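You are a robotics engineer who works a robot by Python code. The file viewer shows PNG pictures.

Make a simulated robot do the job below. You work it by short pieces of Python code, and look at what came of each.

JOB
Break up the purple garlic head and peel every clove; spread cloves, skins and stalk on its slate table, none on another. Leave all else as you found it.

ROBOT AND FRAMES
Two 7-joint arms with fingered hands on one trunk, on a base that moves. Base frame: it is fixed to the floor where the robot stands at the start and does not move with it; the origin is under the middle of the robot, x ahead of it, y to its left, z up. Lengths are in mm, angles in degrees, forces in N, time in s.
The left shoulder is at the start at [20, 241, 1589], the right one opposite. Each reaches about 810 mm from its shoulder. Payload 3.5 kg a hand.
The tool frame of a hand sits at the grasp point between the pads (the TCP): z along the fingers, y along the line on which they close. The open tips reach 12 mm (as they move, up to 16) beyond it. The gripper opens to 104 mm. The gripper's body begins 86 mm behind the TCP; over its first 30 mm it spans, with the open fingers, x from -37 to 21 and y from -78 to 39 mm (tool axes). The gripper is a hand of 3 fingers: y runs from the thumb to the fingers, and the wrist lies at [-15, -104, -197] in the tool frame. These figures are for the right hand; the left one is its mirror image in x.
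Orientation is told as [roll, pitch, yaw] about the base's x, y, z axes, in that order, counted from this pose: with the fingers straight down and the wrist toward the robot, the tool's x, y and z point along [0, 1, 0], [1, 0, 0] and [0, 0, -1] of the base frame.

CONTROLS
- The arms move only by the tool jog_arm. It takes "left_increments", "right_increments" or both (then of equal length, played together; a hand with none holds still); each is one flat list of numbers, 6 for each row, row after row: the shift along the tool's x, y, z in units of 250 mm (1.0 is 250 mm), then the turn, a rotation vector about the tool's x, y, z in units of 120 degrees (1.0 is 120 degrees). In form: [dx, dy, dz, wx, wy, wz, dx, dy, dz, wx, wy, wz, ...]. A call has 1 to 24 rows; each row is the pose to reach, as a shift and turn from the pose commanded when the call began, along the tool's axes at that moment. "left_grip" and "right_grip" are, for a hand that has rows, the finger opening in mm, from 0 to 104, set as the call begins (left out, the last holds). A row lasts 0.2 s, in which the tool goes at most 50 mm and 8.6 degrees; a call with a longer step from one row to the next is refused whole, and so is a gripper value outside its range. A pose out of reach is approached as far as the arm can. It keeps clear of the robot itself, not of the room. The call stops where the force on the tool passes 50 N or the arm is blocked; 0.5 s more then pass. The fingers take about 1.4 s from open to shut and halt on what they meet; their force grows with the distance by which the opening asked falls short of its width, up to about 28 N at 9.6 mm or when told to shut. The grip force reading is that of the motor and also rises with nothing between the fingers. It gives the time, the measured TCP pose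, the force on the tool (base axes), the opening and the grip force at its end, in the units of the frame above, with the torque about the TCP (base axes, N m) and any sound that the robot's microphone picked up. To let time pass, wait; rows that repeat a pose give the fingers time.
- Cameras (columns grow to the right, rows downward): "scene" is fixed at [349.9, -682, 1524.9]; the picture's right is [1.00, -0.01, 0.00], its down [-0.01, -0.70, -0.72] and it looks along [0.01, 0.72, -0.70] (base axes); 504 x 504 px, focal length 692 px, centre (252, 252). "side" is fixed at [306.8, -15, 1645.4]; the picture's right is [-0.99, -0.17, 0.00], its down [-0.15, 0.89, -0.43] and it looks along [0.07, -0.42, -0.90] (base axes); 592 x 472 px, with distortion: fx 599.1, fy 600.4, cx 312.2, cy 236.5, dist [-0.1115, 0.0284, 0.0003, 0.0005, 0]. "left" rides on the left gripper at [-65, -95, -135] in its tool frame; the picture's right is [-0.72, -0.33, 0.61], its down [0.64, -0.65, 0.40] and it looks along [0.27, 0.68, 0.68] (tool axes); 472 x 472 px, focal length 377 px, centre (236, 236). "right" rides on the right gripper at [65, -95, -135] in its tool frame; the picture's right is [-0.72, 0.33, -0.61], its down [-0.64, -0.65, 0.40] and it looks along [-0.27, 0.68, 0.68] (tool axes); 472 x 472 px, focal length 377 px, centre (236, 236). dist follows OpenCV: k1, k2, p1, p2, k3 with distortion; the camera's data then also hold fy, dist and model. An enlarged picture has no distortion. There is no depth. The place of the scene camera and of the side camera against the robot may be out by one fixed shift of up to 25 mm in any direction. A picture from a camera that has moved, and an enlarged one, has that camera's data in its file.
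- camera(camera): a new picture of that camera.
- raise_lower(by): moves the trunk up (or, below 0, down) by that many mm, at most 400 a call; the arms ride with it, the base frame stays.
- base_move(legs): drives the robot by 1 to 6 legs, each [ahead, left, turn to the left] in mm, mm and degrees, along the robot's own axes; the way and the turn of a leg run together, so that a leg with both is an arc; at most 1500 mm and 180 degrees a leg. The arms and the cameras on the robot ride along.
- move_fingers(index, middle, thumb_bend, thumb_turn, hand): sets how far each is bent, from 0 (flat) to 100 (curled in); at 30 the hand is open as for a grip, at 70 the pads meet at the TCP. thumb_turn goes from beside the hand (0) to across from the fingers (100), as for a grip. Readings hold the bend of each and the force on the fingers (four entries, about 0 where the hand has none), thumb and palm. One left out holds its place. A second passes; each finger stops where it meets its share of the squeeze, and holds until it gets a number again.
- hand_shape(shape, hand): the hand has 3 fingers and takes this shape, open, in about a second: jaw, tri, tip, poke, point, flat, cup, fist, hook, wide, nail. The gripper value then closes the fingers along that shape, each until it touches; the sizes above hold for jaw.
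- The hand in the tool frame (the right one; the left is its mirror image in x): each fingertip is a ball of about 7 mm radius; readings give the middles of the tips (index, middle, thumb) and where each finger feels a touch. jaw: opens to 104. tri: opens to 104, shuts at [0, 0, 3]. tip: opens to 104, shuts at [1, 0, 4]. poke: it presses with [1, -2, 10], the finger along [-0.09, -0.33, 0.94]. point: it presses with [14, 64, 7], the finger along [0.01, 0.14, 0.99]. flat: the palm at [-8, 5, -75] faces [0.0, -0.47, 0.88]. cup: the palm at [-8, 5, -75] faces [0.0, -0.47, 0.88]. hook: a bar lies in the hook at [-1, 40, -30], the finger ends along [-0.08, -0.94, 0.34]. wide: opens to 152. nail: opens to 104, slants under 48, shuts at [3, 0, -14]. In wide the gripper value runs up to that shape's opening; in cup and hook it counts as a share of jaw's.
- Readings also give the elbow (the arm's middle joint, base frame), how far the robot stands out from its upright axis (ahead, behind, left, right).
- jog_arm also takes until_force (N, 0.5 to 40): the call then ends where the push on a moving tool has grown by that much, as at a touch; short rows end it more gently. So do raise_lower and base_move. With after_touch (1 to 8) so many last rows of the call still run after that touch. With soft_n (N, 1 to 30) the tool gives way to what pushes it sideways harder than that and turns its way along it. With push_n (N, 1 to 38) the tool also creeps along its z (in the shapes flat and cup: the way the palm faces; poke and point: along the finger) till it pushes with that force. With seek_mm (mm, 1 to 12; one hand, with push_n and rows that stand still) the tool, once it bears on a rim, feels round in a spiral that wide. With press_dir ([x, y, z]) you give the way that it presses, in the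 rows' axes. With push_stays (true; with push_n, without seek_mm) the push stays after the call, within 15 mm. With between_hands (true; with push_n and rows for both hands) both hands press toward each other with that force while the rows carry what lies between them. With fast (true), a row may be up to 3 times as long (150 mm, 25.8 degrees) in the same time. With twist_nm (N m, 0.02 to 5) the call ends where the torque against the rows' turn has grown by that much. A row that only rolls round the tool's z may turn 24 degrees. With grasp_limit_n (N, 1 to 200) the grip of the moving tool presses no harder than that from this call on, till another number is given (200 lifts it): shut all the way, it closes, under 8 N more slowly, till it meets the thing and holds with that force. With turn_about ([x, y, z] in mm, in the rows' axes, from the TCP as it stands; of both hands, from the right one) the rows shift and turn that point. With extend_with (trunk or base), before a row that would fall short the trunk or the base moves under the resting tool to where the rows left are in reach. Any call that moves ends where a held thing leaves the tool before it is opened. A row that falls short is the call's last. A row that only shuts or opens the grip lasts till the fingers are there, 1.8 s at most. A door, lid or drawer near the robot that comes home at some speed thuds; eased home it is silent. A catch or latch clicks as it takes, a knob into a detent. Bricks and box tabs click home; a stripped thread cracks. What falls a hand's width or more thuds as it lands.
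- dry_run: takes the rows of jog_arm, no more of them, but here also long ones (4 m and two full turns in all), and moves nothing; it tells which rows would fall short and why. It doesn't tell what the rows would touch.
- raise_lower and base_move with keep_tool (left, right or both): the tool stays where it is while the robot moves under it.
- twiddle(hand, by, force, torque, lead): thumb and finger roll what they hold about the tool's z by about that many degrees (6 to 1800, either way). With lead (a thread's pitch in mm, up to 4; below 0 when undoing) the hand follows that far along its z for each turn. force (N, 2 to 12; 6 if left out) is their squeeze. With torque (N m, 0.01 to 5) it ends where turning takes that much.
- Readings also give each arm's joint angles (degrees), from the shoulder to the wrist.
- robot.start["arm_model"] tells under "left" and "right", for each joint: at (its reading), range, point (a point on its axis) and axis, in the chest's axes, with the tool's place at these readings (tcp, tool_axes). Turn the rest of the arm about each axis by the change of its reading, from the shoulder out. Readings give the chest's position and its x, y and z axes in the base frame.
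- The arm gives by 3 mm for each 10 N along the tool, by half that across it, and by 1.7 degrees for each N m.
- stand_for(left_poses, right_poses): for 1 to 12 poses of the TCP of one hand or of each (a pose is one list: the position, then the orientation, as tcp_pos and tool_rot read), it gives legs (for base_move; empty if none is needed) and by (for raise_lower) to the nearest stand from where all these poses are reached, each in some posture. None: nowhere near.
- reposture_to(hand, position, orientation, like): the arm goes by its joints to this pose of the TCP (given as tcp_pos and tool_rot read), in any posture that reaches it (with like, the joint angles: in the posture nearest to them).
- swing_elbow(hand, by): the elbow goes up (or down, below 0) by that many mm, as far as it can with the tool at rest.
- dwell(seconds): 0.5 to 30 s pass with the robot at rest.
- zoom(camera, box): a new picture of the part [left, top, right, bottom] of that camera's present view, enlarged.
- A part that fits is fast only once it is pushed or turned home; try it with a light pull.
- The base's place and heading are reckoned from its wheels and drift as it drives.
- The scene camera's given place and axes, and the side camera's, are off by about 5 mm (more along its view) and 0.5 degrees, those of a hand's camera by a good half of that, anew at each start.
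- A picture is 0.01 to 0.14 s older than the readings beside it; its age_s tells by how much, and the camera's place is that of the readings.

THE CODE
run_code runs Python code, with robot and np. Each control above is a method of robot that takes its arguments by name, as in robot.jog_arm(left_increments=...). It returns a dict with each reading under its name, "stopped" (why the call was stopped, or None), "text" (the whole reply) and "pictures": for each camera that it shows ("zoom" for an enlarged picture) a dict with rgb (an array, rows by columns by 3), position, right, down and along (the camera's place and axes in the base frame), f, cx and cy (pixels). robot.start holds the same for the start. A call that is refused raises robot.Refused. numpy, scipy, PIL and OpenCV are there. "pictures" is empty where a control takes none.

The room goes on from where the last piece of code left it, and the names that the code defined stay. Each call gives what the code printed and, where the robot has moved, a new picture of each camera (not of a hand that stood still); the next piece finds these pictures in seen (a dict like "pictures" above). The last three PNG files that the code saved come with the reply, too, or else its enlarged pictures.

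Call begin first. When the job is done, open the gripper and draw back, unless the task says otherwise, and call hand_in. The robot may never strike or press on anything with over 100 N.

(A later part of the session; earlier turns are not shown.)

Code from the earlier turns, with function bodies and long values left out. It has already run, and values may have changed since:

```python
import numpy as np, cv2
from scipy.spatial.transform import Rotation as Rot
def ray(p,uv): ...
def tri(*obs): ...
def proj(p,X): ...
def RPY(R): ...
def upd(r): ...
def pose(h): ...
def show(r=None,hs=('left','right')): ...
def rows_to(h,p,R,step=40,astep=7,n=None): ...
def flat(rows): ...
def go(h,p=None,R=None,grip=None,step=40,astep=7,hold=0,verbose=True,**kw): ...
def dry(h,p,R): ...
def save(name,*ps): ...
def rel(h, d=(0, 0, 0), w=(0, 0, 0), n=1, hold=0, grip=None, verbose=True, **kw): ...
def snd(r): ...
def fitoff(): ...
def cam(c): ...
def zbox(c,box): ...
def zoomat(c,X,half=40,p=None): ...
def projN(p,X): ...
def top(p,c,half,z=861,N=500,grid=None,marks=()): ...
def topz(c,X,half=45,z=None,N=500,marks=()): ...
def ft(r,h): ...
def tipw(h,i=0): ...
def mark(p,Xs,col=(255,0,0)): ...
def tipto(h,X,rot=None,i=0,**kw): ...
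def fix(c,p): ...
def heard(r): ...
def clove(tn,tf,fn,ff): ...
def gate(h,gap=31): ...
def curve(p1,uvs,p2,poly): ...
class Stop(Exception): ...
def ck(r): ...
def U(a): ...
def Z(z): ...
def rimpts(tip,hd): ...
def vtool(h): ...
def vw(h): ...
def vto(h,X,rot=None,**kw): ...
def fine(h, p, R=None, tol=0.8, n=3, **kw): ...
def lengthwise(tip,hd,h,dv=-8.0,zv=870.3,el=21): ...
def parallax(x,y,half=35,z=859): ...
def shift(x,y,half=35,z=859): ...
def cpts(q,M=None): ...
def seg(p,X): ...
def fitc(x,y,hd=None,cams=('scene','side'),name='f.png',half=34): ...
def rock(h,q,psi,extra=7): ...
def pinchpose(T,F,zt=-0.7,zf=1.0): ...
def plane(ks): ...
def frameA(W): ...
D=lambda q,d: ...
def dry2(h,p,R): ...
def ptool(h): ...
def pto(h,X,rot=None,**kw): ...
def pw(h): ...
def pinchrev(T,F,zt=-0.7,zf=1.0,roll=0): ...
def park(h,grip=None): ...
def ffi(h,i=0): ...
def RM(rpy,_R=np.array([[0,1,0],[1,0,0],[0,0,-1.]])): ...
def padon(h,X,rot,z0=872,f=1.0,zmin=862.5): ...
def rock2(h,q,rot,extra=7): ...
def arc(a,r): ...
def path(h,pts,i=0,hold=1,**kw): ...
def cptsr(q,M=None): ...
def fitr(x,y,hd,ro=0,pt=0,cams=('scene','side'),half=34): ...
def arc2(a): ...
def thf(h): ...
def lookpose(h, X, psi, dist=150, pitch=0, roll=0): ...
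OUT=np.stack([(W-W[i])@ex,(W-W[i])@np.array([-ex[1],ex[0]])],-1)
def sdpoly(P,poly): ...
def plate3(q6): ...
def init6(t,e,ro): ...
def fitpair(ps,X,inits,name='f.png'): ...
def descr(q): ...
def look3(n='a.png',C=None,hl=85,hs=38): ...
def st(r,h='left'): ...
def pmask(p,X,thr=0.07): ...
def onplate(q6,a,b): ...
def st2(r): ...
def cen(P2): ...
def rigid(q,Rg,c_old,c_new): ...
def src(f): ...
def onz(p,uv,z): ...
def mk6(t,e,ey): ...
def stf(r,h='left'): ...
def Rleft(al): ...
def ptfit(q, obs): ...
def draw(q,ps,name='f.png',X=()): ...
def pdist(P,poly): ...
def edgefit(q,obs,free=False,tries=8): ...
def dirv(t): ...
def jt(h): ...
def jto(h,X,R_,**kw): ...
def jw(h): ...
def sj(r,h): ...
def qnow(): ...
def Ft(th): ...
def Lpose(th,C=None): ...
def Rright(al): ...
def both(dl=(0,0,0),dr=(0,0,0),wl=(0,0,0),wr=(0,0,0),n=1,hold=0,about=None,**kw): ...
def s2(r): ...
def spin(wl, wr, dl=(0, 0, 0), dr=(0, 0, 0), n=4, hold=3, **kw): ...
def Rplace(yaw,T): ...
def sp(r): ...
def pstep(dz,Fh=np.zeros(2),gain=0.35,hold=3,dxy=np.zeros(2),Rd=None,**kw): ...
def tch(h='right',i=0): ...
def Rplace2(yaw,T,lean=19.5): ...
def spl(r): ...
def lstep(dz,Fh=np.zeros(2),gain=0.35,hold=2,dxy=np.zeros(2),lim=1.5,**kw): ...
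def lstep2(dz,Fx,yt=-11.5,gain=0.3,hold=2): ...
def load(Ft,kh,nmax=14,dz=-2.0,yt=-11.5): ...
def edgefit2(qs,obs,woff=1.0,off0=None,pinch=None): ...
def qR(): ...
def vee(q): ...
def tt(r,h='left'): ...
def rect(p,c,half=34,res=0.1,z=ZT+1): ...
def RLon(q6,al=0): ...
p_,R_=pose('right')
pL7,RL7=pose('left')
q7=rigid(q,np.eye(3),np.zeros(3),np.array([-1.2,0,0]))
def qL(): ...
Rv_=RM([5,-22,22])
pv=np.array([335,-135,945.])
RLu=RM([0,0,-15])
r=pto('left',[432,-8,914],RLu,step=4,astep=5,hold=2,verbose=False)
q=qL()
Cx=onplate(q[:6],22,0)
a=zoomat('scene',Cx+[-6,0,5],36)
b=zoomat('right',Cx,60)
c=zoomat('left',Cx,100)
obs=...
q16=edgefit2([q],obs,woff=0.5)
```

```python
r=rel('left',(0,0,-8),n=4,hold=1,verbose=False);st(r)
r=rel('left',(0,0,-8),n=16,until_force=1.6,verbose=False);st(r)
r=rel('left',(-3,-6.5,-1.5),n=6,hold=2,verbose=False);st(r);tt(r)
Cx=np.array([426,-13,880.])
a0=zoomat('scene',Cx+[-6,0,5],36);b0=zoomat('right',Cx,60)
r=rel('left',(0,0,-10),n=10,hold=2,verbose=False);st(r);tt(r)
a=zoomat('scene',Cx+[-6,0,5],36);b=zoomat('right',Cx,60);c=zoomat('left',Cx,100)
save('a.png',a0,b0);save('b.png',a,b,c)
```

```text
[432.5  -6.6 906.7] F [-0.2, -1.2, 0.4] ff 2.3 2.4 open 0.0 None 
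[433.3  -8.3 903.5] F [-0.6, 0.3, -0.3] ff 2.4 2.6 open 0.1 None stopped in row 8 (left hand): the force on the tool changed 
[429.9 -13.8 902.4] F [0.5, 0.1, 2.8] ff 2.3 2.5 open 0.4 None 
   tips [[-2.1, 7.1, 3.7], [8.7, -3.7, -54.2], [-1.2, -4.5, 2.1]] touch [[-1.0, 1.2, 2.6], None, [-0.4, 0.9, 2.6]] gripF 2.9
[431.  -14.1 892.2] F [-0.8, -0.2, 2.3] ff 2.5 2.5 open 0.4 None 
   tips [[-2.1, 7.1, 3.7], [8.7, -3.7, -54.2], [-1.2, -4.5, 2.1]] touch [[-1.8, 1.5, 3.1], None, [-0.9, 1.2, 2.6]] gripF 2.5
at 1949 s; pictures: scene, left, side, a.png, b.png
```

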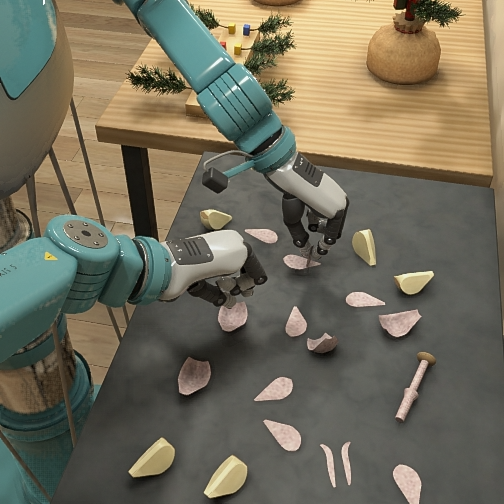

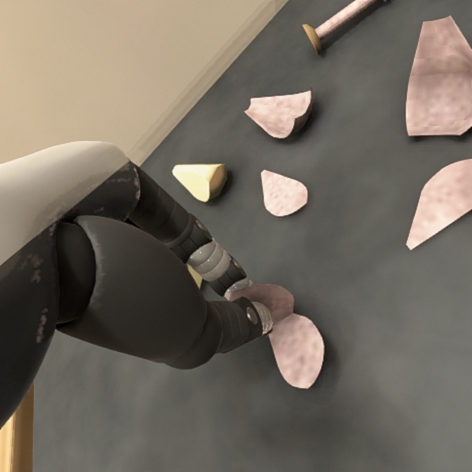

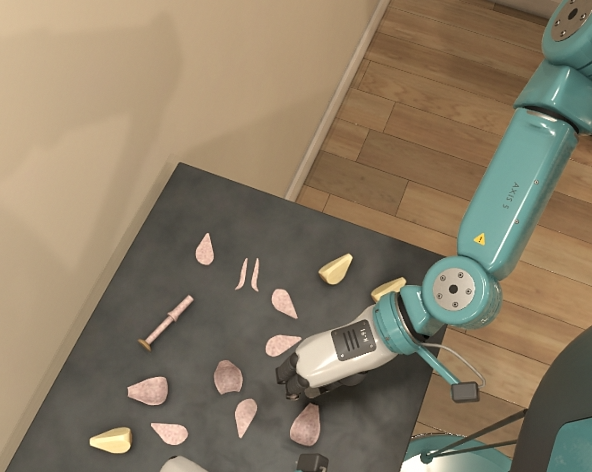

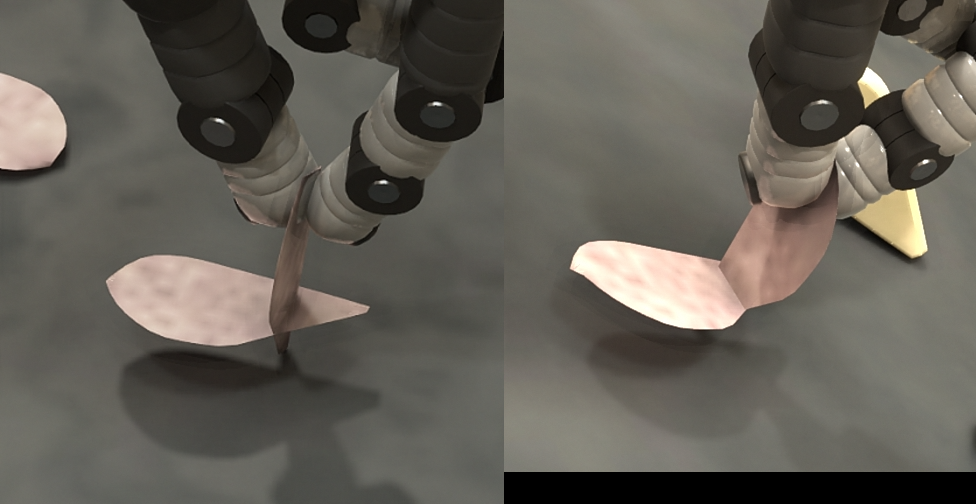

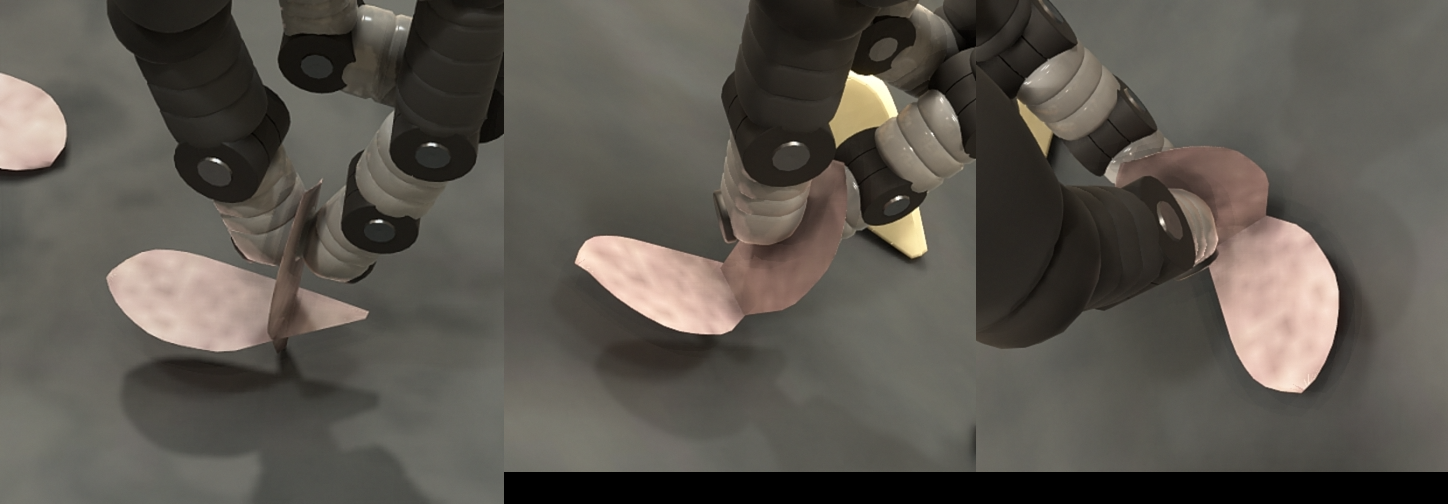

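```python
obs=[(1,a,[(107,277),(122,260),(145,250),(170,250),(205,258),(270,280),(320,295),(368,312),(365,319),(320,331),(268,343),(220,351),(180,346),(145,333),(120,310)]),
(0,a,[(268,332),(275,280),(290,230),(305,192),(322,180),(278,349)]),
(1,b,[(71,263),(77,243),(88,236),(120,238),(165,250),(218,262),(240,316),(228,331),(205,334),(170,327),(120,300)]),
(0,b,[(218,262),(240,316),(275,310),(295,303),(320,275),(337,245),(342,205),(338,170)]),
(1,c,[(235,272),(250,330),(268,365),(290,384),(326,393),(348,365),(361,330),(361,280),(345,245),(322,224),(291,215)]),
(0,c,[(291,215),(292,185),(280,163),(255,150),(215,147),(180,153),(148,164)])]
q17=edgefit2([rigid(q16,Rot.from_euler('x',10,degrees=True).as_matrix(),q16[:3],q16[:3]-[0,0,11.5])],obs,woff=0.7,off0=[0,3.9,-0.3,0.2]);descr(q17);draw(q17,[a,b,c],'a.png')
print('pinch in A',plate3(q17[:6])[1].T@(pw('left')-q17[:3]),pw('left'))
```

```text
rms 0.81 [-0.4  4.2 -0.9 -0.8]
P tip [425.2 -12.7 860.2] ex [0.07, -0.11, 0.99] ey [0.43, 0.9, 0.07] n [-0.9, 0.43, 0.11] zmin 860.2 zmax 910.3 cross at 12.7 [426.1 -14.2 872.8] seam in plate [-0.03, 1.0, 0.0]
Q tip [441.5 -14.8 871.6] ex [-0.99, 0.12, 0.09] ey [0.13, 0.99, 0.07] n [-0.08, 0.08, -0.99] zmin 871.5 zmax 876.1 cross at 15.0 [426.6 -13.  872.9] seam in plate [-0.32, 0.95, 0.0]
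seam dir [0.43, 0.9, 0.04] angle 89.49094747400783
pinch in A [32.3  3.6 -2.3] [431.  -14.1 892.2]
at 1949 s; pictures: a.png
```

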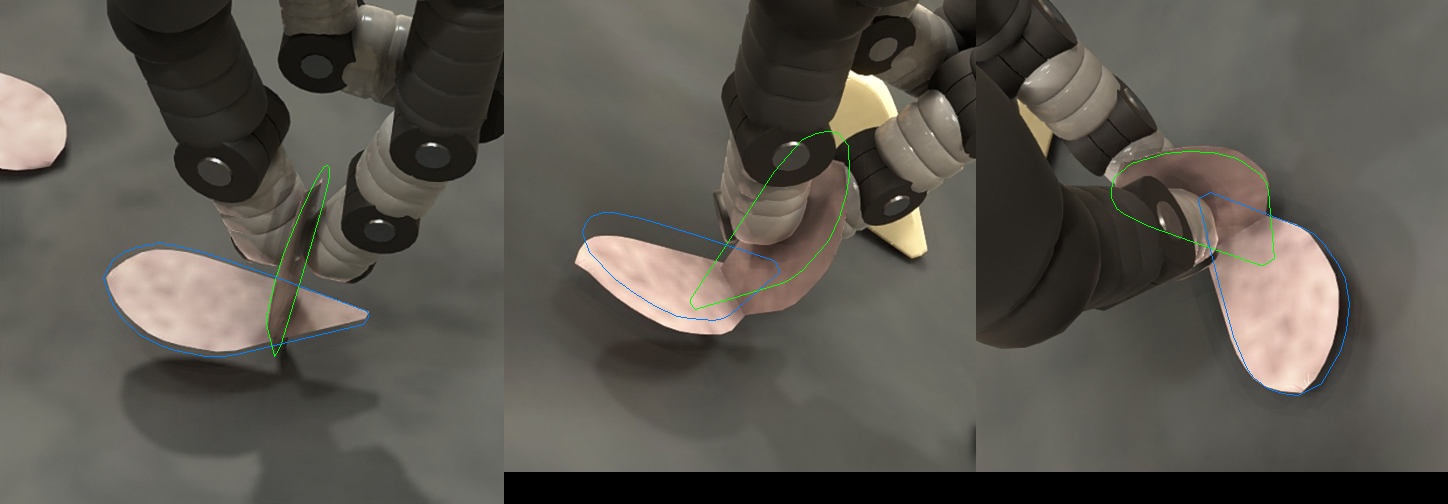

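```python
def sl(r):
    print('pw',pw('left').round(1),'tcp',r['left_tcp_pos'],'F',r['left_wrist_force'],'T',r['left_ft_torque'],'ff',r['left_finger forces'][0],r['left_finger forces'][4],'open',r['left_opening'],heard(r),(r['stopped'] or '')[:50]); tt(r)
r=rel('left',(-2.3,-0.2,-5),n=5,hold=1,verbose=False);sl(r)
r=rel('left',(0,0,-12),n=16,until_force=4,verbose=False);sl(r)
a=zoomat('scene',Cx+[-6,0,0],30);b=zoomat('right',Cx,50);c=zoomat('left',Cx,100)
save('b.png',a,b,c)
```

```text
pw [428.1 -14.  888.1] tcp [427.3, -12.1, 891.0] F [0.4, 0.1, 1.3] T [-0.01, -0.01, 0.02] ff 2.5 2.4 open 0.4 None 
   tips [[-2.1, 7.1, 3.7], [8.7, -3.7, -54.2], [-1.2, -4.5, 2.1]] touch [[-1.5, 0.7, 3.3], None, [-1.6, 1.0, 3.2]] gripF 2.4
pw [428.4 -14.9 876.6] tcp [427.6, -13.0, 879.5] F [0.6, -1.0, 2.3] T [0.03, 0.01, 0.0] ff 2.8 3.1 open 0.5 None 
   tips [[-2.1, 7.1, 3.7], [8.7, -3.7, -54.2], [-1.2, -4.5, 2.1]] touch [[-1.8, 2.3, 1.6], None, [-0.3, -0.5, 4.8]] gripF 2.7
at 1954 s; pictures: scene, left, side, b.png
```

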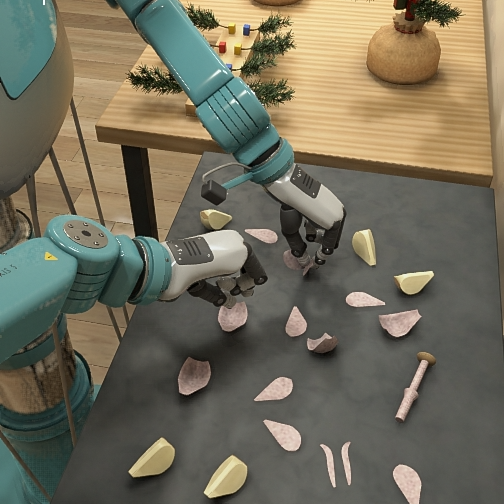

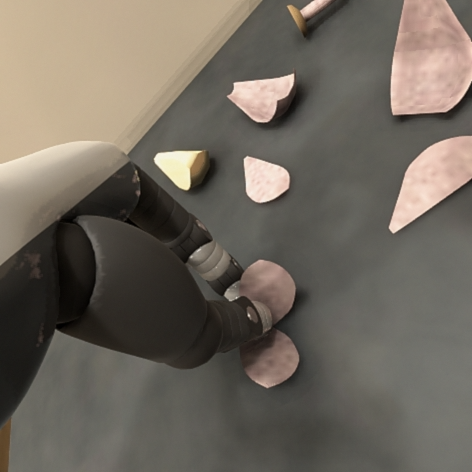

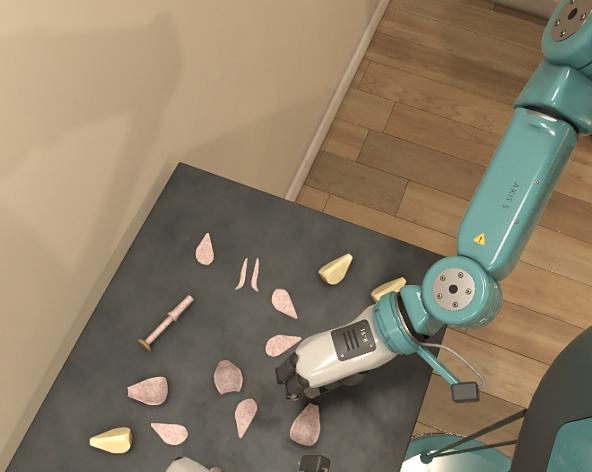

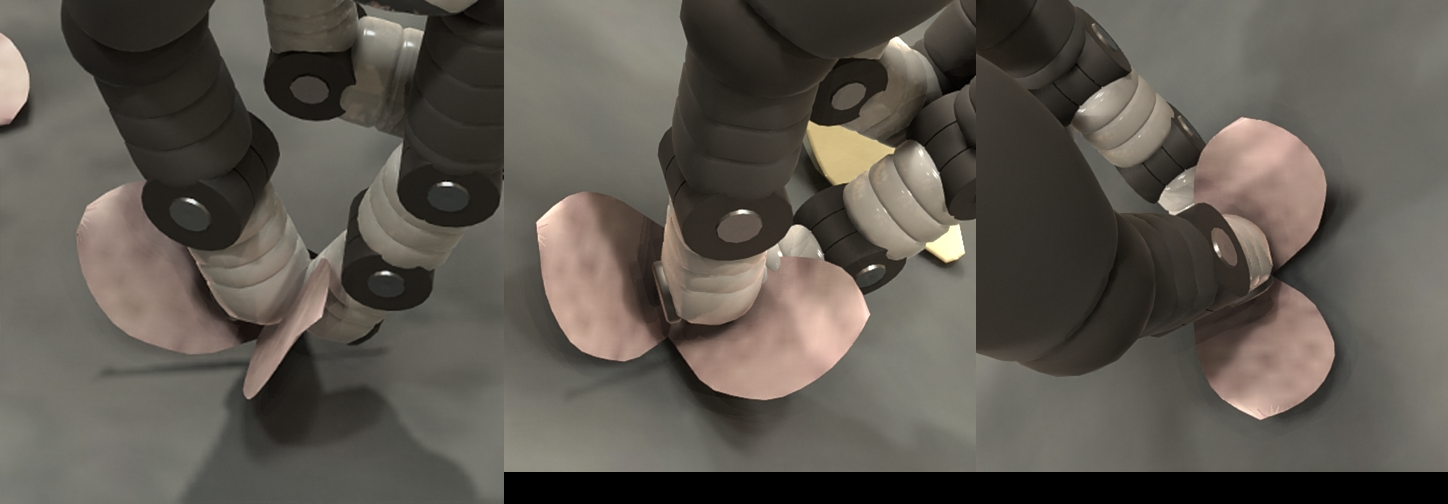

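```python
obs=[(1,a,[(140,181),(110,187),(85,207),(77,235),(83,275),(100,312),(135,341),(175,353),(215,352),(250,343)]),
(0,a,[(243,390),(250,399),(275,365),(322,318),(329,280),(324,260),(295,300),(262,345)]),
(1,b,[(150,222),(120,202),(85,192),(65,196),(34,222),(36,265),(50,315),(75,350),(115,361),(140,353),(163,337)]),
(0,b,[(168,339),(200,380),(230,395),(265,399),(300,388),(340,357),(365,315),(355,285),(335,265),(310,257),(280,260)]),
(0,c,[(218,200),(221,165),(240,135),(268,117),(300,125),(335,152),(350,185),(346,220),(330,245),(300,270)]),
(1,c,[(300,281),(340,307),(358,345),(352,380),(325,403),(285,418),(250,403),(228,380),(220,345),(220,320)])]
q18=edgefit2([rigid(q17,Rot.from_rotvec(np.array([0.9,-0.43,0])*np.radians(t_)).as_matrix(),q17[:3],q17[:3]+[0,d_,0]) for t_ in (40,55,70) for d_ in (0,8)],obs,woff=0.7,off0=[0,3.9,-0.3,0.2]);descr(q18);draw(q18,[a,b,c],'a.png')
print('pinch in A',plate3(q18[:6])[1].T@(pw('left')-q18[:3]),pw('left'))
```

```text
rms 0.62 [-0.1  3.9 -1.4  0.1]
P tip [426.6   2.7 860.6] ex [-0.03, -0.82, 0.57] ey [0.54, 0.46, 0.7] n [-0.84, 0.33, 0.43] zmin 859.3 zmax 892.4 cross at 12.7 [426.2  -7.7 867.8] seam in plate [-0.03, 1.0, 0.0]
Q tip [441.4  -9.6 865.9] ex [-0.97, 0.16, 0.19] ey [0.25, 0.57, 0.78] n [0.02, 0.81, -0.59] zmin 858.9 zmax 881.8 cross at 15.0 [426.9  -7.1 868.7] seam in plate [-0.32, 0.95, -0.0]
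seam dir [0.54, 0.49, 0.68] angle 89.49094747400783
pinch in A [23.6  4.1 -0.5] [428.4 -14.9 876.6]
at 1954 s; pictures: a.png
```

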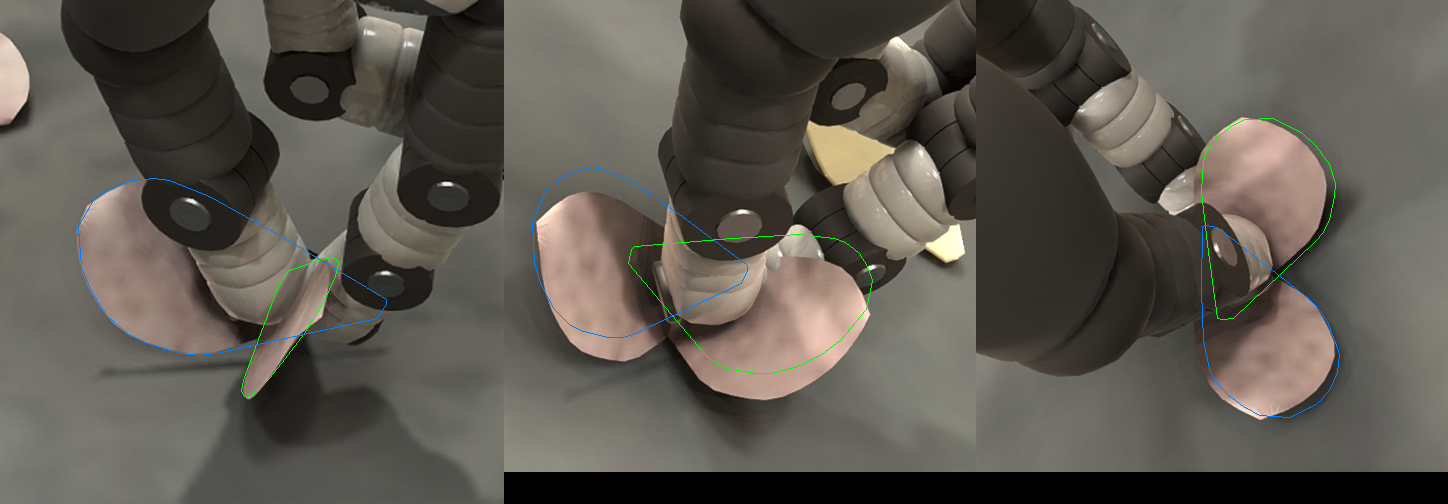

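```python
from scipy.spatial import ConvexHull
import cv2
def com(q):
    m=cv2.moments(OUT.astype('f4'));ca,cb=m['m10']/m['m00'],m['m01']/m['m00']
    return (onplate(q[:6],ca,cb)+onplate(q[6:12],ca,cb))/2
def stances(q):
    W=np.vstack([plate3(q[:6])[0],plate3(q[6:12])[0]]);C=com(q);H=ConvexHull(W);out=[]
    for s,e in zip(H.simplices,H.equations):
        n=e[:3];hgt=-(n@C+e[3]);P=C+hgt*n;T=W[s]
        M=np.c_[(T[1]-T[0]),(T[2]-T[0])];uv=np.linalg.lstsq(M,P-T[0],rcond=None)[0]
        if uv.min()>0 and uv.sum()<1:
            mg=min(np.linalg.norm(np.cross(T[(i+1)%3]-T[i],P-T[i]))/np.linalg.norm(T[(i+1)%3]-T[i]) for i in range(3))
            out.append((n,hgt,mg,[('A' if i<len(OUT) else 'B',OUT[i%len(OUT)].round(0).tolist()) for i in s]))
    return out
for n,hg,mg,s in stances(q18):
    print(n.round(2).tolist(),'ang from now %.0f'%np.degrees(np.arccos(-n[2])),'h %.1f margin %.1f'%(hg,mg),s,'tilt A %.0f B %.0f'%(np.degrees(np.arcsin(n@plate3(q18[:6])[1][:,2])),np.degrees(np.arcsin(n@plate3(q18[6:])[1][:,2]))))
```

```text
[-0.79, -0.53, 0.32] ang from now 108 h 14.9 margin 0.4 [('B', [48.0, -6.0]), ('A', [48.0, -6.0]), ('B', [51.0, 0.0])] tilt A 39 B -39
[-0.73, -0.44, 0.52] ang from now 122 h 15.1 margin 0.8 [('A', [51.0, 0.0]), ('A', [48.0, -6.0]), ('B', [51.0, 0.0])] tilt A 44 B -43
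[-0.66, -0.32, 0.68] ang from now 133 h 15.2 margin 1.0 [('A', [51.0, 0.0]), ('B', [49.0, 5.0]), ('B', [51.0, 0.0])] tilt A 48 B -42
[-0.56, -0.21, 0.8] ang from now 144 h 15.2 margin 1.2 [('A', [51.0, 0.0]), ('B', [49.0, 5.0]), ('A', [49.0, 5.0])] tilt A 48 B -41
[-0.77, -0.63, -0.12] ang from now 83 h 15.0 margin 0.9 [('A', [43.0, -13.0]), ('B', [46.0, -9.0]), ('B', [43.0, -13.0])] tilt A 23 B -27
[-0.8, -0.59, 0.13] ang from now 98 h 14.9 margin 0.8 [('A', [43.0, -13.0]), ('A', [46.0, -9.0]), ('B', [48.0, -6.0])] tilt A 32 B -35
[-0.8, -0.6, 0.05] ang from now 93 h 15.0 margin 0.1 [('A', [43.0, -13.0]), ('B', [46.0, -9.0]), ('B', [48.0, -6.0])] tilt A 30 B -32
[0.21, -0.37, -0.91] ang from now 25 h 11.0 margin 5.3 [('A', [27.0, -15.0]), ('B', [24.0, -14.0]), ('B', [1.0, -3.0])] tilt A -44 B 14
[-0.74, -0.64, -0.2] ang from now 78 h 15.0 margin 0.5 [('A', [39.0, -15.0]), ('A', [43.0, -13.0]), ('B', [43.0, -13.0])] tilt A 19 B -24
[0.49, 0.62, 0.61] ang from now 128 h 11.1 margin 2.8 [('B', [19.0, 6.0]), ('A', [32.0, 10.0]), ('B', [32.0, 10.0])] tilt A 3 B 8
[-0.19, 0.95, -0.26] ang from now 75 h 17.5 margin 0.4 [('B', [47.0, 7.0]), ('B', [49.0, 5.0]), ('A', [0.0, 0.0])] tilt A 21 B 66
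at 1954 s; pictures: none, as the robot has not moved
```

```python
RA=plate3(q18[:6])[1]
r=rel('left',(0,0,1.0),n=1,hold=1,verbose=False);sl(r)
r=rel('left',n=1,hold=6,grip=5,verbose=False);sl(r)
Cx=np.array([420,-15,875.])
a0=zoomat('scene',Cx,36);b0=zoomat('right',Cx,55);c0=zoomat('left',Cx,100)
save('a.png',a0,b0,c0)
```

```text
pw [428.9 -13.9 877.1] tcp [428.5, -12.6, 880.5] F [0.1, -0.1, 1.2] T [0.02, -0.01, 0.01] ff 2.7 3.6 open 0.0 None 
   tips [[-0.6, 6.8, 4.1], [9.5, -3.9, -53.6], [-1.7, -5.4, 2.8]] touch [[-0.5, 2.6, 1.9], None, [1.3, -0.9, 5.8]] gripF 3.6
pw [428.3 -12.4 876.1] tcp [428.5, -12.2, 880.0] F [0.2, -0.7, 0.7] T [0.0, 0.04, 0.01] ff 0.1 0.1 open 5.4 None 
   tips [[-0.4, 9.8, 4.3], [8.6, -2.8, -47.3], [0.0, -10.2, 3.5]] touch None gripF 0.0
at 1957 s; pictures: scene, left, side, a.png
```

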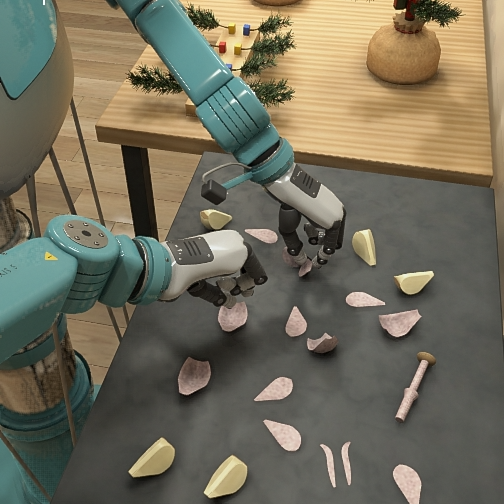

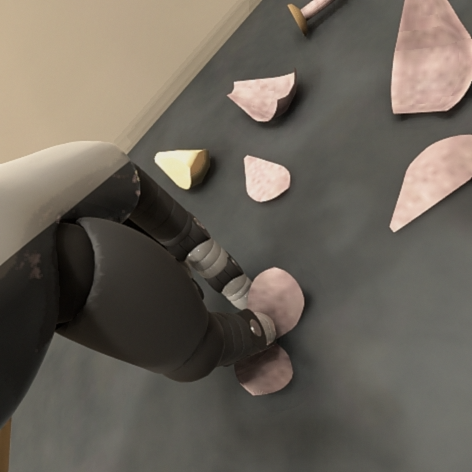

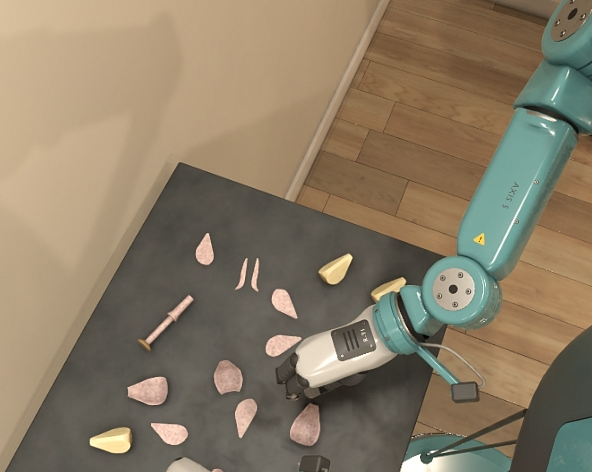

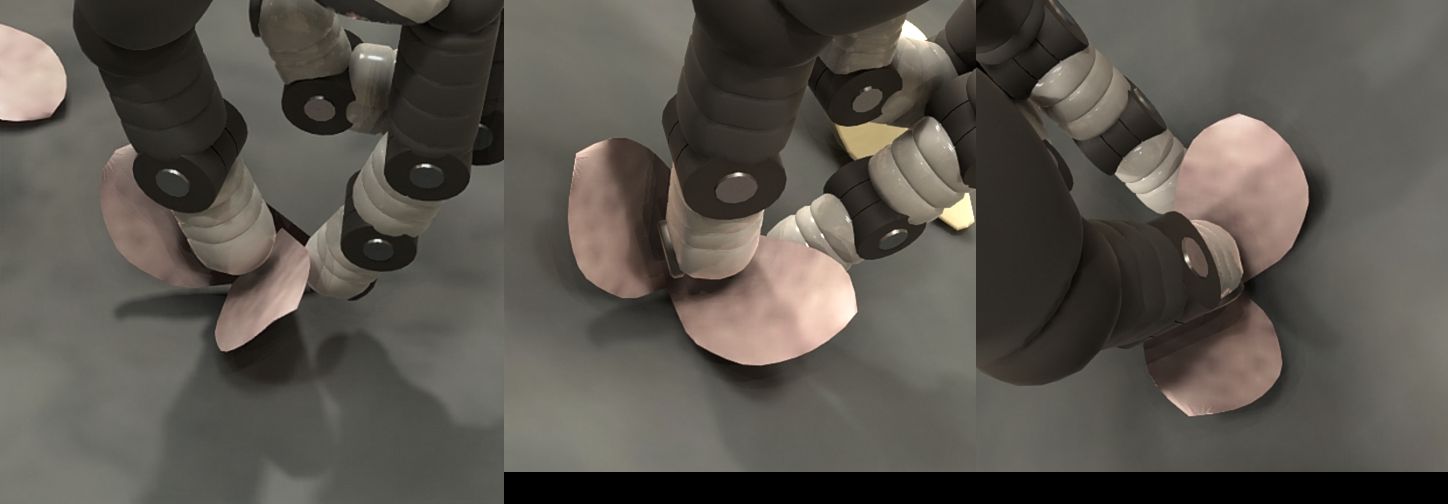

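```python
obs=[(1,a0,[(128,145),(106,160),(100,195),(110,230),(130,258),(165,279),(205,287),(230,283)]),
(0,a0,[(231,285),(218,315),(215,342),(226,352),(260,335),(298,308),(309,270),(303,245),(285,229)]),
(1,b0,[(168,160),(135,142),(105,138),(70,152),(65,200),(68,245),(85,282),(120,298),(145,294),(165,288)]),
(0,b0,[(168,295),(180,330),(215,356),(255,365),(300,355),(330,338),(353,310),(348,280),(330,258),(290,243),(260,236)]),
(0,c0,[(200,205),(203,165),(225,130),(263,114),(295,128),(320,160),(332,200),(322,230),(295,258),(268,280)]),
(1,c0,[(275,298),(298,325),(306,365),(290,395),(255,411),(213,416),(185,395),(168,360)])]
q19=edgefit2([rigid(q18,Rot.from_rotvec(np.array([0.87,0.49,0])*np.radians(t_)).as_matrix(),onplate(q18[:6],24,-14),onplate(q18[:6],24,-14)) for t_ in (0,20)],obs,woff=0.7,off0=[0,3.9,-0.3,0.2]);descr(q19);draw(q19,[a0,b0,c0],'a.png')
print('pinch in A',plate3(q19[:6])[1].T@(pw('left')-q19[:3]),pw('left'))
for i in (0,2):print(plate3(q19[:6])[1].T@(tipw('left',i)-q19[:3]))
```

```text
rms 0.72 [-0.8  4.3 -1.2 -0.6]
P tip [423.7   7.3 861.5] ex [-0.04, -0.91, 0.4] ey [0.69, 0.27, 0.67] n [-0.72, 0.31, 0.62] zmin 860.1 zmax 885.6 cross at 12.7 [423.2  -4.4 866.6] seam in plate [-0.03, 1.0, 0.0]
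Q tip [437.7  -7.1 861.7] ex [-0.9, 0.2, 0.38] ey [0.43, 0.38, 0.82] n [0.02, 0.9, -0.43] zmin 859.2 zmax 886.2 cross at 15.0 [424.1  -4.  867.4] seam in plate [-0.32, 0.95, 0.0]
seam dir [0.69, 0.29, 0.66] angle 89.49094747400783
pinch in A [23.7  7.8 -0.2] [428.3 -12.4 876.1]
[25.8 13.5 -8.1]
[21.6  2.1  7.8]
at 1957 s; pictures: a.png
```

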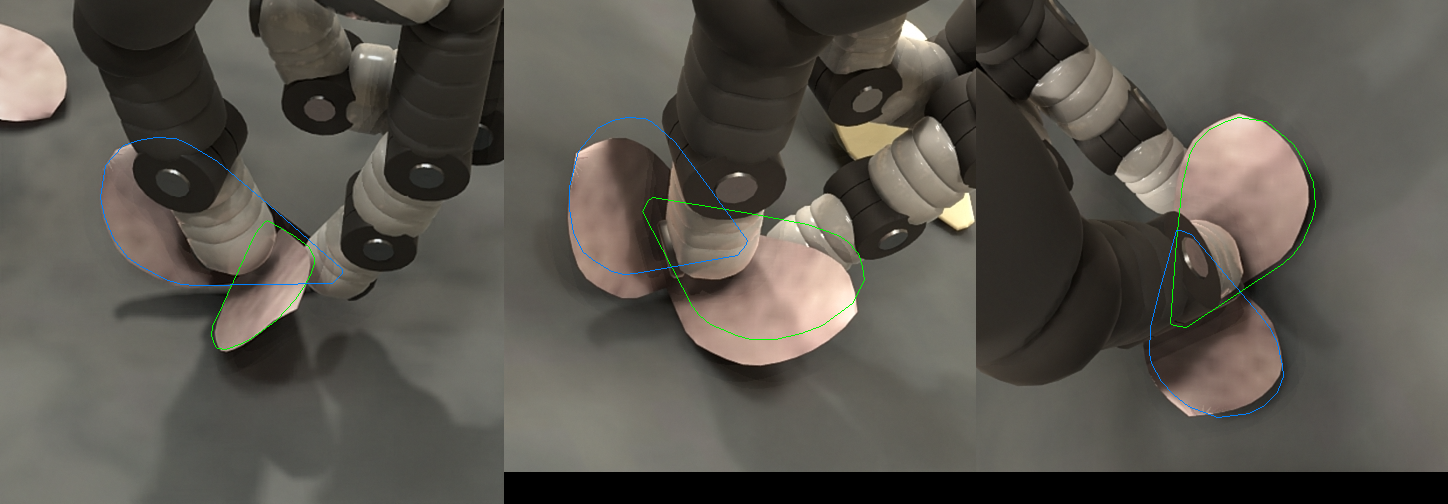

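```python
RLa=RM([6,24,-20]);PA=onplate(q19[:6],41,2.5)+np.array([1.0,-0.4,-0.3]);print(PA)
dry2('left',PA-RLa@ptool('left'),RLa)
r=rel('left',(0.5,-3,3),n=2,hold=2,grip=12,verbose=False);sl(r)
r=pto('left',PA+[2,0,5],RLa,step=3,astep=5,hold=1,until_force=3,verbose=False);sl(r)
r=pto('left',PA,RLa,step=2,hold=2,until_force=3,verbose=False);sl(r)
a0=zoomat('scene',Cx,36);b0=zoomat('right',Cx,55);c0=zoomat('left',Cx,100)
draw(q19,[a0,b0,c0],'a.png',X=[pw('left')])
for i in (0,2):print(plate3(q19[:6])[1].T@(tipw('left',i)-q19[:3]))
```

```text
[424.9 -30.  879.4]
left [426. -31. 883.]  every row is in reach
pw [427.4 -14.9 878.7] tcp [427.8, -15.2, 882.6] F [-0.4, -0.5, 0.7] T [-0.03, -0.02, 0.02] ff 0.0 0.1 open 12.0 None 
   tips [[-0.1, 13.0, 4.3], [8.6, -2.8, -47.3], [0.5, -14.1, 3.5]] touch None gripF 0.2
pw [426.9 -31.  882.9] tcp [428.7, -32.3, 886.2] F [-0.3, -0.4, 0.7] T [-0.02, 0.02, 0.05] ff 0.1 0.0 open 12.0 None 
   tips [[-0.1, 13.0, 4.3], [8.6, -2.8, -47.3], [0.5, -14.1, 3.5]] touch None gripF 0.0
pw [424.6 -29.6 880.7] tcp [426.3, -30.9, 884.0] F [-0.9, 0.3, -0.2] T [-0.01, 0.01, 0.02] ff 0.0 0.0 open 12.0 None 
   tips [[-0.1, 13.0, 4.3], [8.6, -2.8, -47.3], [0.5, -14.1, 3.5]] touch None gripF 0.1
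[ 42.7   6.4 -13.1]
[40.2  0.9 13.3]
at 1961 s; pictures: scene, left, side, a.png
```

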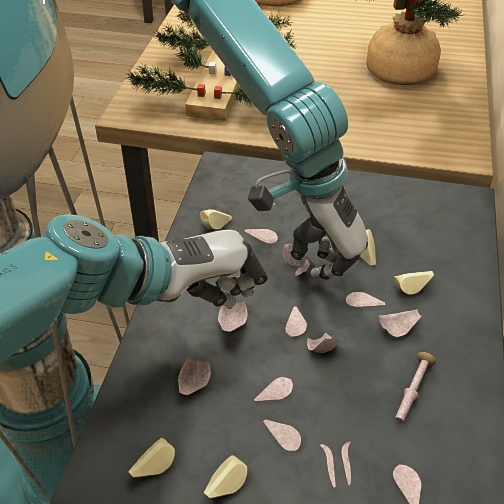

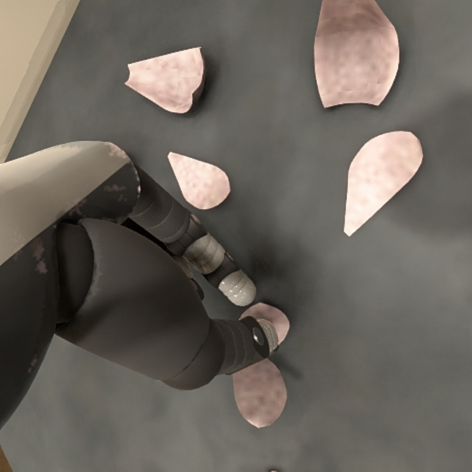

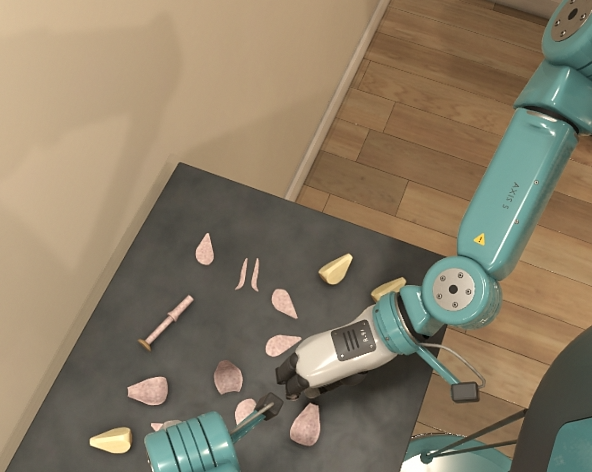

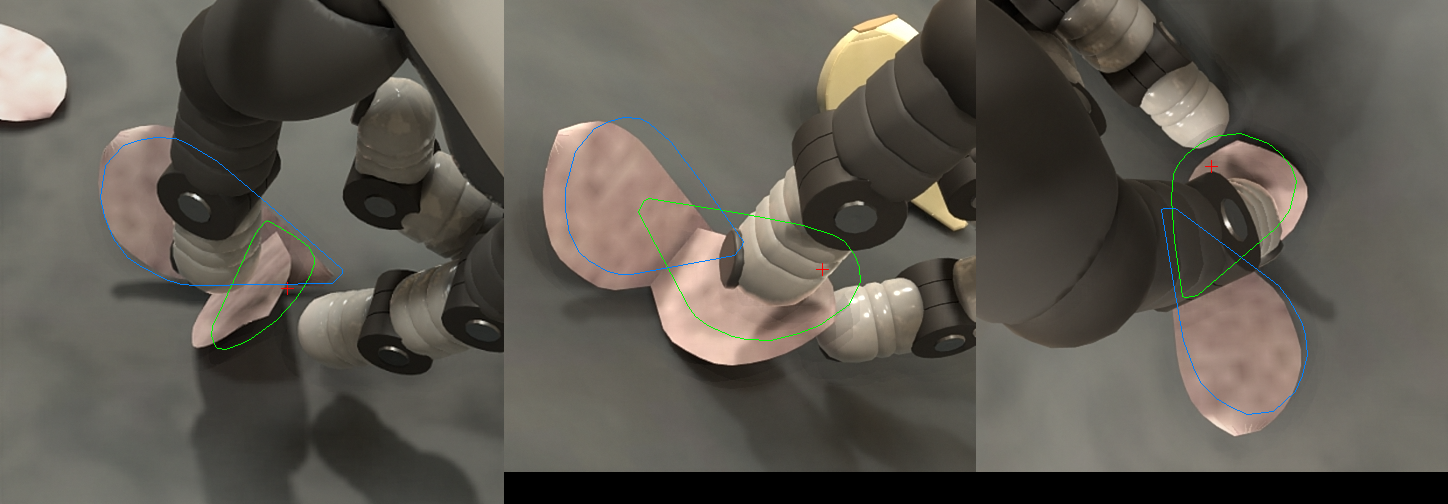

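```python
obs=[(1,a0,[(170,126),(145,125),(120,131),(103,150),(99,195),(108,230),(130,260),(165,282),(205,289)]),
(0,a0,[(207,295),(196,320),(192,340),(202,348),(240,331),(278,301),(290,270),(288,250),(275,230)]),
(1,b0,[(193,227),(150,170),(115,130),(90,121),(54,130),(42,170),(39,215),(55,255),(75,279),(105,290),(146,286)]),
(0,b0,[(147,287),(160,335),(190,356),(228,365),(270,357),(305,340),(330,312),(326,285),(193,227),(220,232)]),
(0,c0,[(222,172),(240,150),(263,141),(295,153),(320,172),(331,192),(325,220),(310,240)]),
(1,c0,[(290,290),(312,315),(326,350),(318,390),(295,420),(260,436),(230,420),(210,390),(200,340),(200,315)])]
q20=edgefit2([rigid(q19,Rot.from_rotvec(np.array([0.87,0.49,0])*np.radians(t_)).as_matrix(),onplate(q19[:6],24,-14),onplate(q19[:6],24,-14)+[-3,0,0]) for t_ in (0,8)],obs,woff=0.7,off0=[0,3.9,-0.3,0.2]);descr(q20);draw(q20,[a0,b0,c0],'a.png')
RA=plate3(q20[:6])[1]
print('pinch in A',RA.T@(pw('left')-q20[:3]),pw('left'))
for i in (0,2):print(RA.T@(tipw('left',i)-q20[:3]))
print(RA.T@pose('left')[1])
```

```text
rms 0.84 [-2.   3.6 -1.4  0.2]
P tip [422.6   7.3 861.7] ex [-0.12, -0.92, 0.38] ey [0.75, 0.17, 0.64] n [-0.66, 0.36, 0.66] zmin 860.3 zmax 884.4 cross at 12.7 [421.1  -4.4 866.5] seam in plate [-0.03, 1.0, -0.0]
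Q tip [434.9  -8.4 860.9] ex [-0.86, 0.28, 0.43] ey [0.5, 0.3, 0.81] n [0.1, 0.91, -0.4] zmin 859.2 zmax 887.3 cross at 15.0 [422.   -4.2 867.3] seam in plate [-0.32, 0.95, 0.0]
seam dir [0.75, 0.2, 0.63] angle 89.4909474740078
pinch in A [40.8  7.5 -1.9] [424.6 -29.6 880.7]
[ 41.3  11.4 -14.8]
[40.3  3.6 11.1]
[[-0.9  0.  -0.5]
 [ 0.5  0.3 -0.8]
 [ 0.1 -0.9 -0.3]]
at 1961 s; pictures: a.png
```

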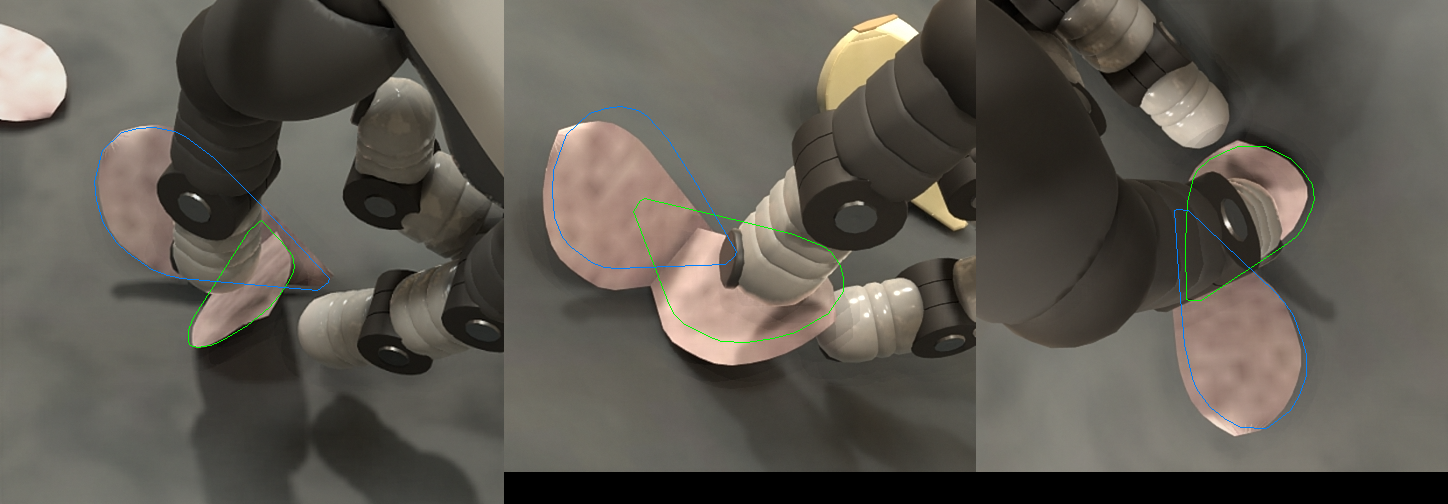

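```python
RLa=RM([14,25,-20]);PA=onplate(q20[:6],40.5,2.8)-RA[:,2]*1.0;print(PA,(RA.T@RLa).round(2).tolist())
r=pto('left',PA,RLa,step=2,astep=4,hold=2,until_force=3,verbose=False);sl(r)
r=pto('left',PA,RLa,step=2,astep=4,hold=1,verbose=False);sl(r)
r=rel('left',n=1,hold=8,grip=0,grasp_limit_n=3,verbose=False);sl(r)
r=rel('left',(0,0,12),n=6,hold=2,verbose=False);sl(r)
a=zoomat('scene',Cx+[0,0,12],36);b=zoomat('right',Cx+[0,0,12],55);c=zoomat('left',Cx+[0,0,12],100)
save('b.png',a,b,c)
```

```text
[420.5 -29.8 878.1] [[-0.77, 0.02, -0.63], [0.61, 0.31, -0.73], [0.18, -0.95, -0.25]]
pw [422.  -29.2 877.8] tcp [423.6, -30.9, 881.0] F [0.1, -0.1, 1.0] T [-0.02, 0.0, -0.02] ff 0.0 0.0 open 12.0 None 
   tips [[-0.1, 13.0, 4.3], [8.6, -2.8, -47.3], [0.5, -14.1, 3.5]] touch None gripF 0.1
pw [420.  -30.3 879. ] tcp [421.6, -32.1, 882.1] F [-0.4, 0.2, -0.1] T [0.04, 0.01, -0.01] ff 0.0 0.0 open 12.0 None 
   tips [[-0.1, 13.0, 4.3], [8.6, -2.8, -47.3], [0.5, -14.1, 3.5]] touch None gripF 0.1
pw [418.7 -30.6 880.4] tcp [421.8, -31.9, 882.2] F [-0.8, 0.6, 0.6] T [-0.01, 0.0, 0.01] ff 2.6 2.6 open 0.0 None 
   tips [[-1.7, 3.7, 3.6], [9.2, -3.1, -53.2], [0.6, -8.2, 2.4]] touch [[-1.5, -0.9, 2.8], None, [-0.6, -2.7, 4.2]] gripF 2.4
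pw [418.9 -30.7 892.3] tcp [422.0, -32.0, 894.1] F [0.0, 0.3, -0.4] T [-0.01, 0.01, -0.01] ff 2.6 2.5 open 0.0 None 
   tips [[-1.7, 3.7, 3.6], [9.2, -3.1, -53.2], [0.6, -8.2, 2.4]] touch [[-1.3, -0.9, 3.3], None, [-0.6, -1.9, 2.8]] gripF 2.6
at 1968 s; pictures: scene, left, side, b.png
```

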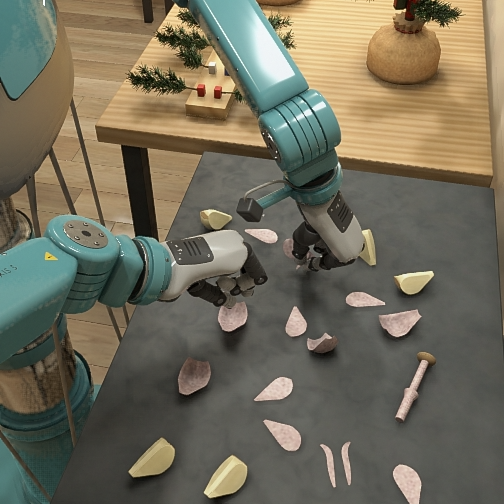

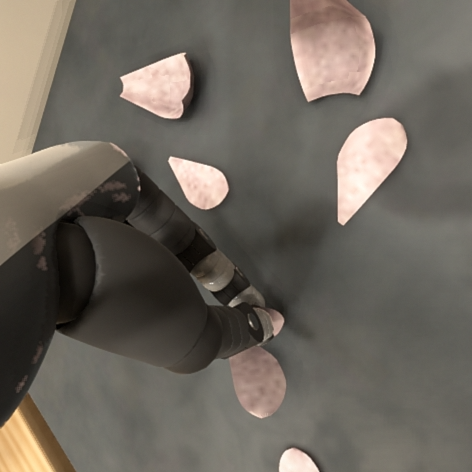

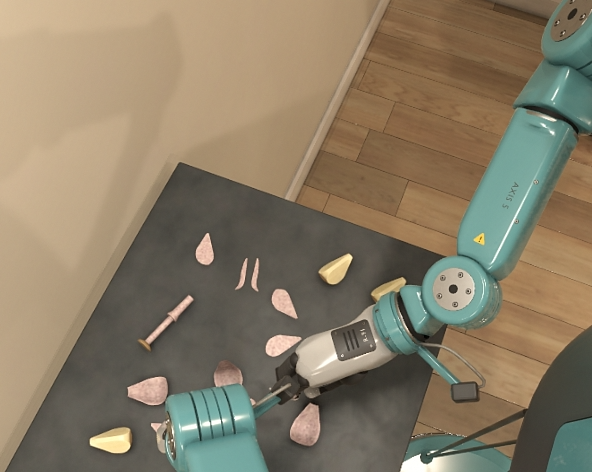

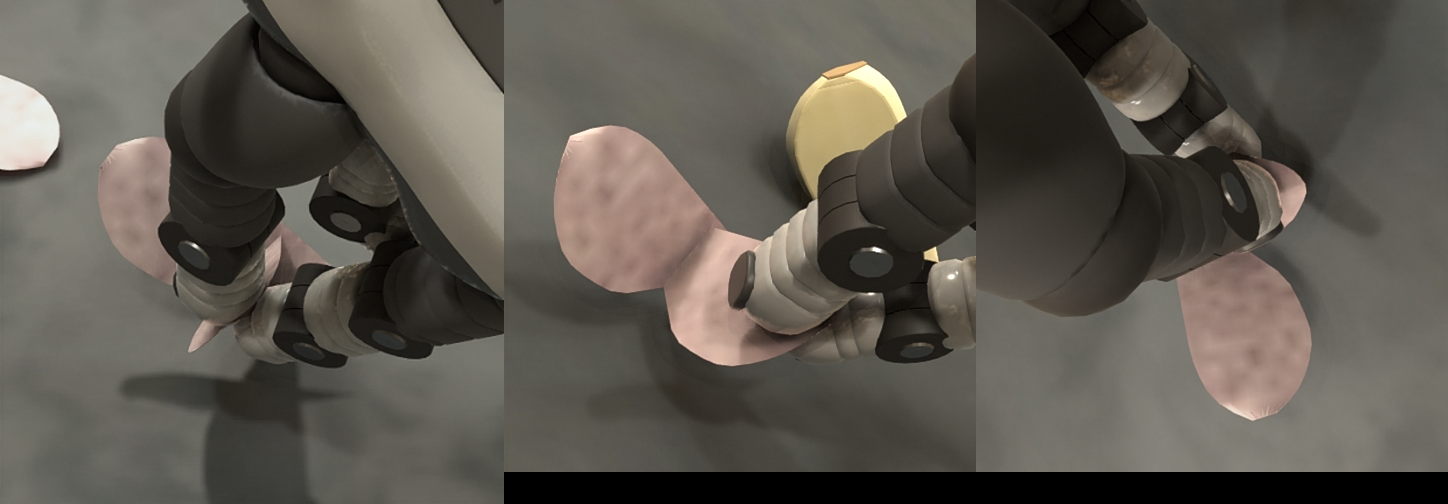

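```python
pL7,RL7=pose('left');q7=rigid(q20,np.eye(3),np.zeros(3),np.array([-1,0,13.]));RA7=plate3(q7[:6])[1]
RAt=plate3(mk6([0,0,0],[np.sin(np.radians(12)),0,np.cos(np.radians(12))],[0,1,0]))[1]
Rg=RAt@RA7.T;Tt=np.array([421,-12,868.])
p_,R_=Tt+Rg@(pL7-q7[:3]),Rg@RL7
print(Rot.from_matrix(R_@RM([0,0,0]).T).as_euler('xyz',degrees=True),'wrist',p_+R_@[15,-104,-197],'cam',p_+R_@[-65,-95,-135]);dry2('left',p_,R_)
r=rel('left',(0,0,18),n=3,verbose=False)
r=go('left',p_,R_,step=4,astep=4,hold=2,verbose=False);sl(r)
q=qL();Cx=np.array([415,-15,885.])
a=zoomat('scene',Cx,36);b=zoomat('right',Cx,55);c=zoomat('left',Cx,100)
draw(q,[a,b,c],'a.png',X=[pw('left')]);save('b.png',a,b,c)
```

```text
[-46.8  10.   18.1] wrist [ 306.8  115.3 1050.3] cam [ 348.9   23.9 1064.3]
left [431.  -6. 910.]  every row is in reach
pw [430.6  -8.1 910. ] tcp [431.9, -5.1, 911.7] F [-0.2, -0.8, 0.4] T [0.02, -0.02, 0.04] ff 2.6 2.7 open 0.0 None 
   tips [[-0.9, 4.6, 3.9], [9.2, -3.1, -53.2], [0.6, -8.2, 2.4]] touch [[-0.3, -1.0, 2.6], None, [-1.4, -1.9, 2.9]] gripF 3.2
at 1974 s; pictures: scene, left, side, a.png, b.png
```

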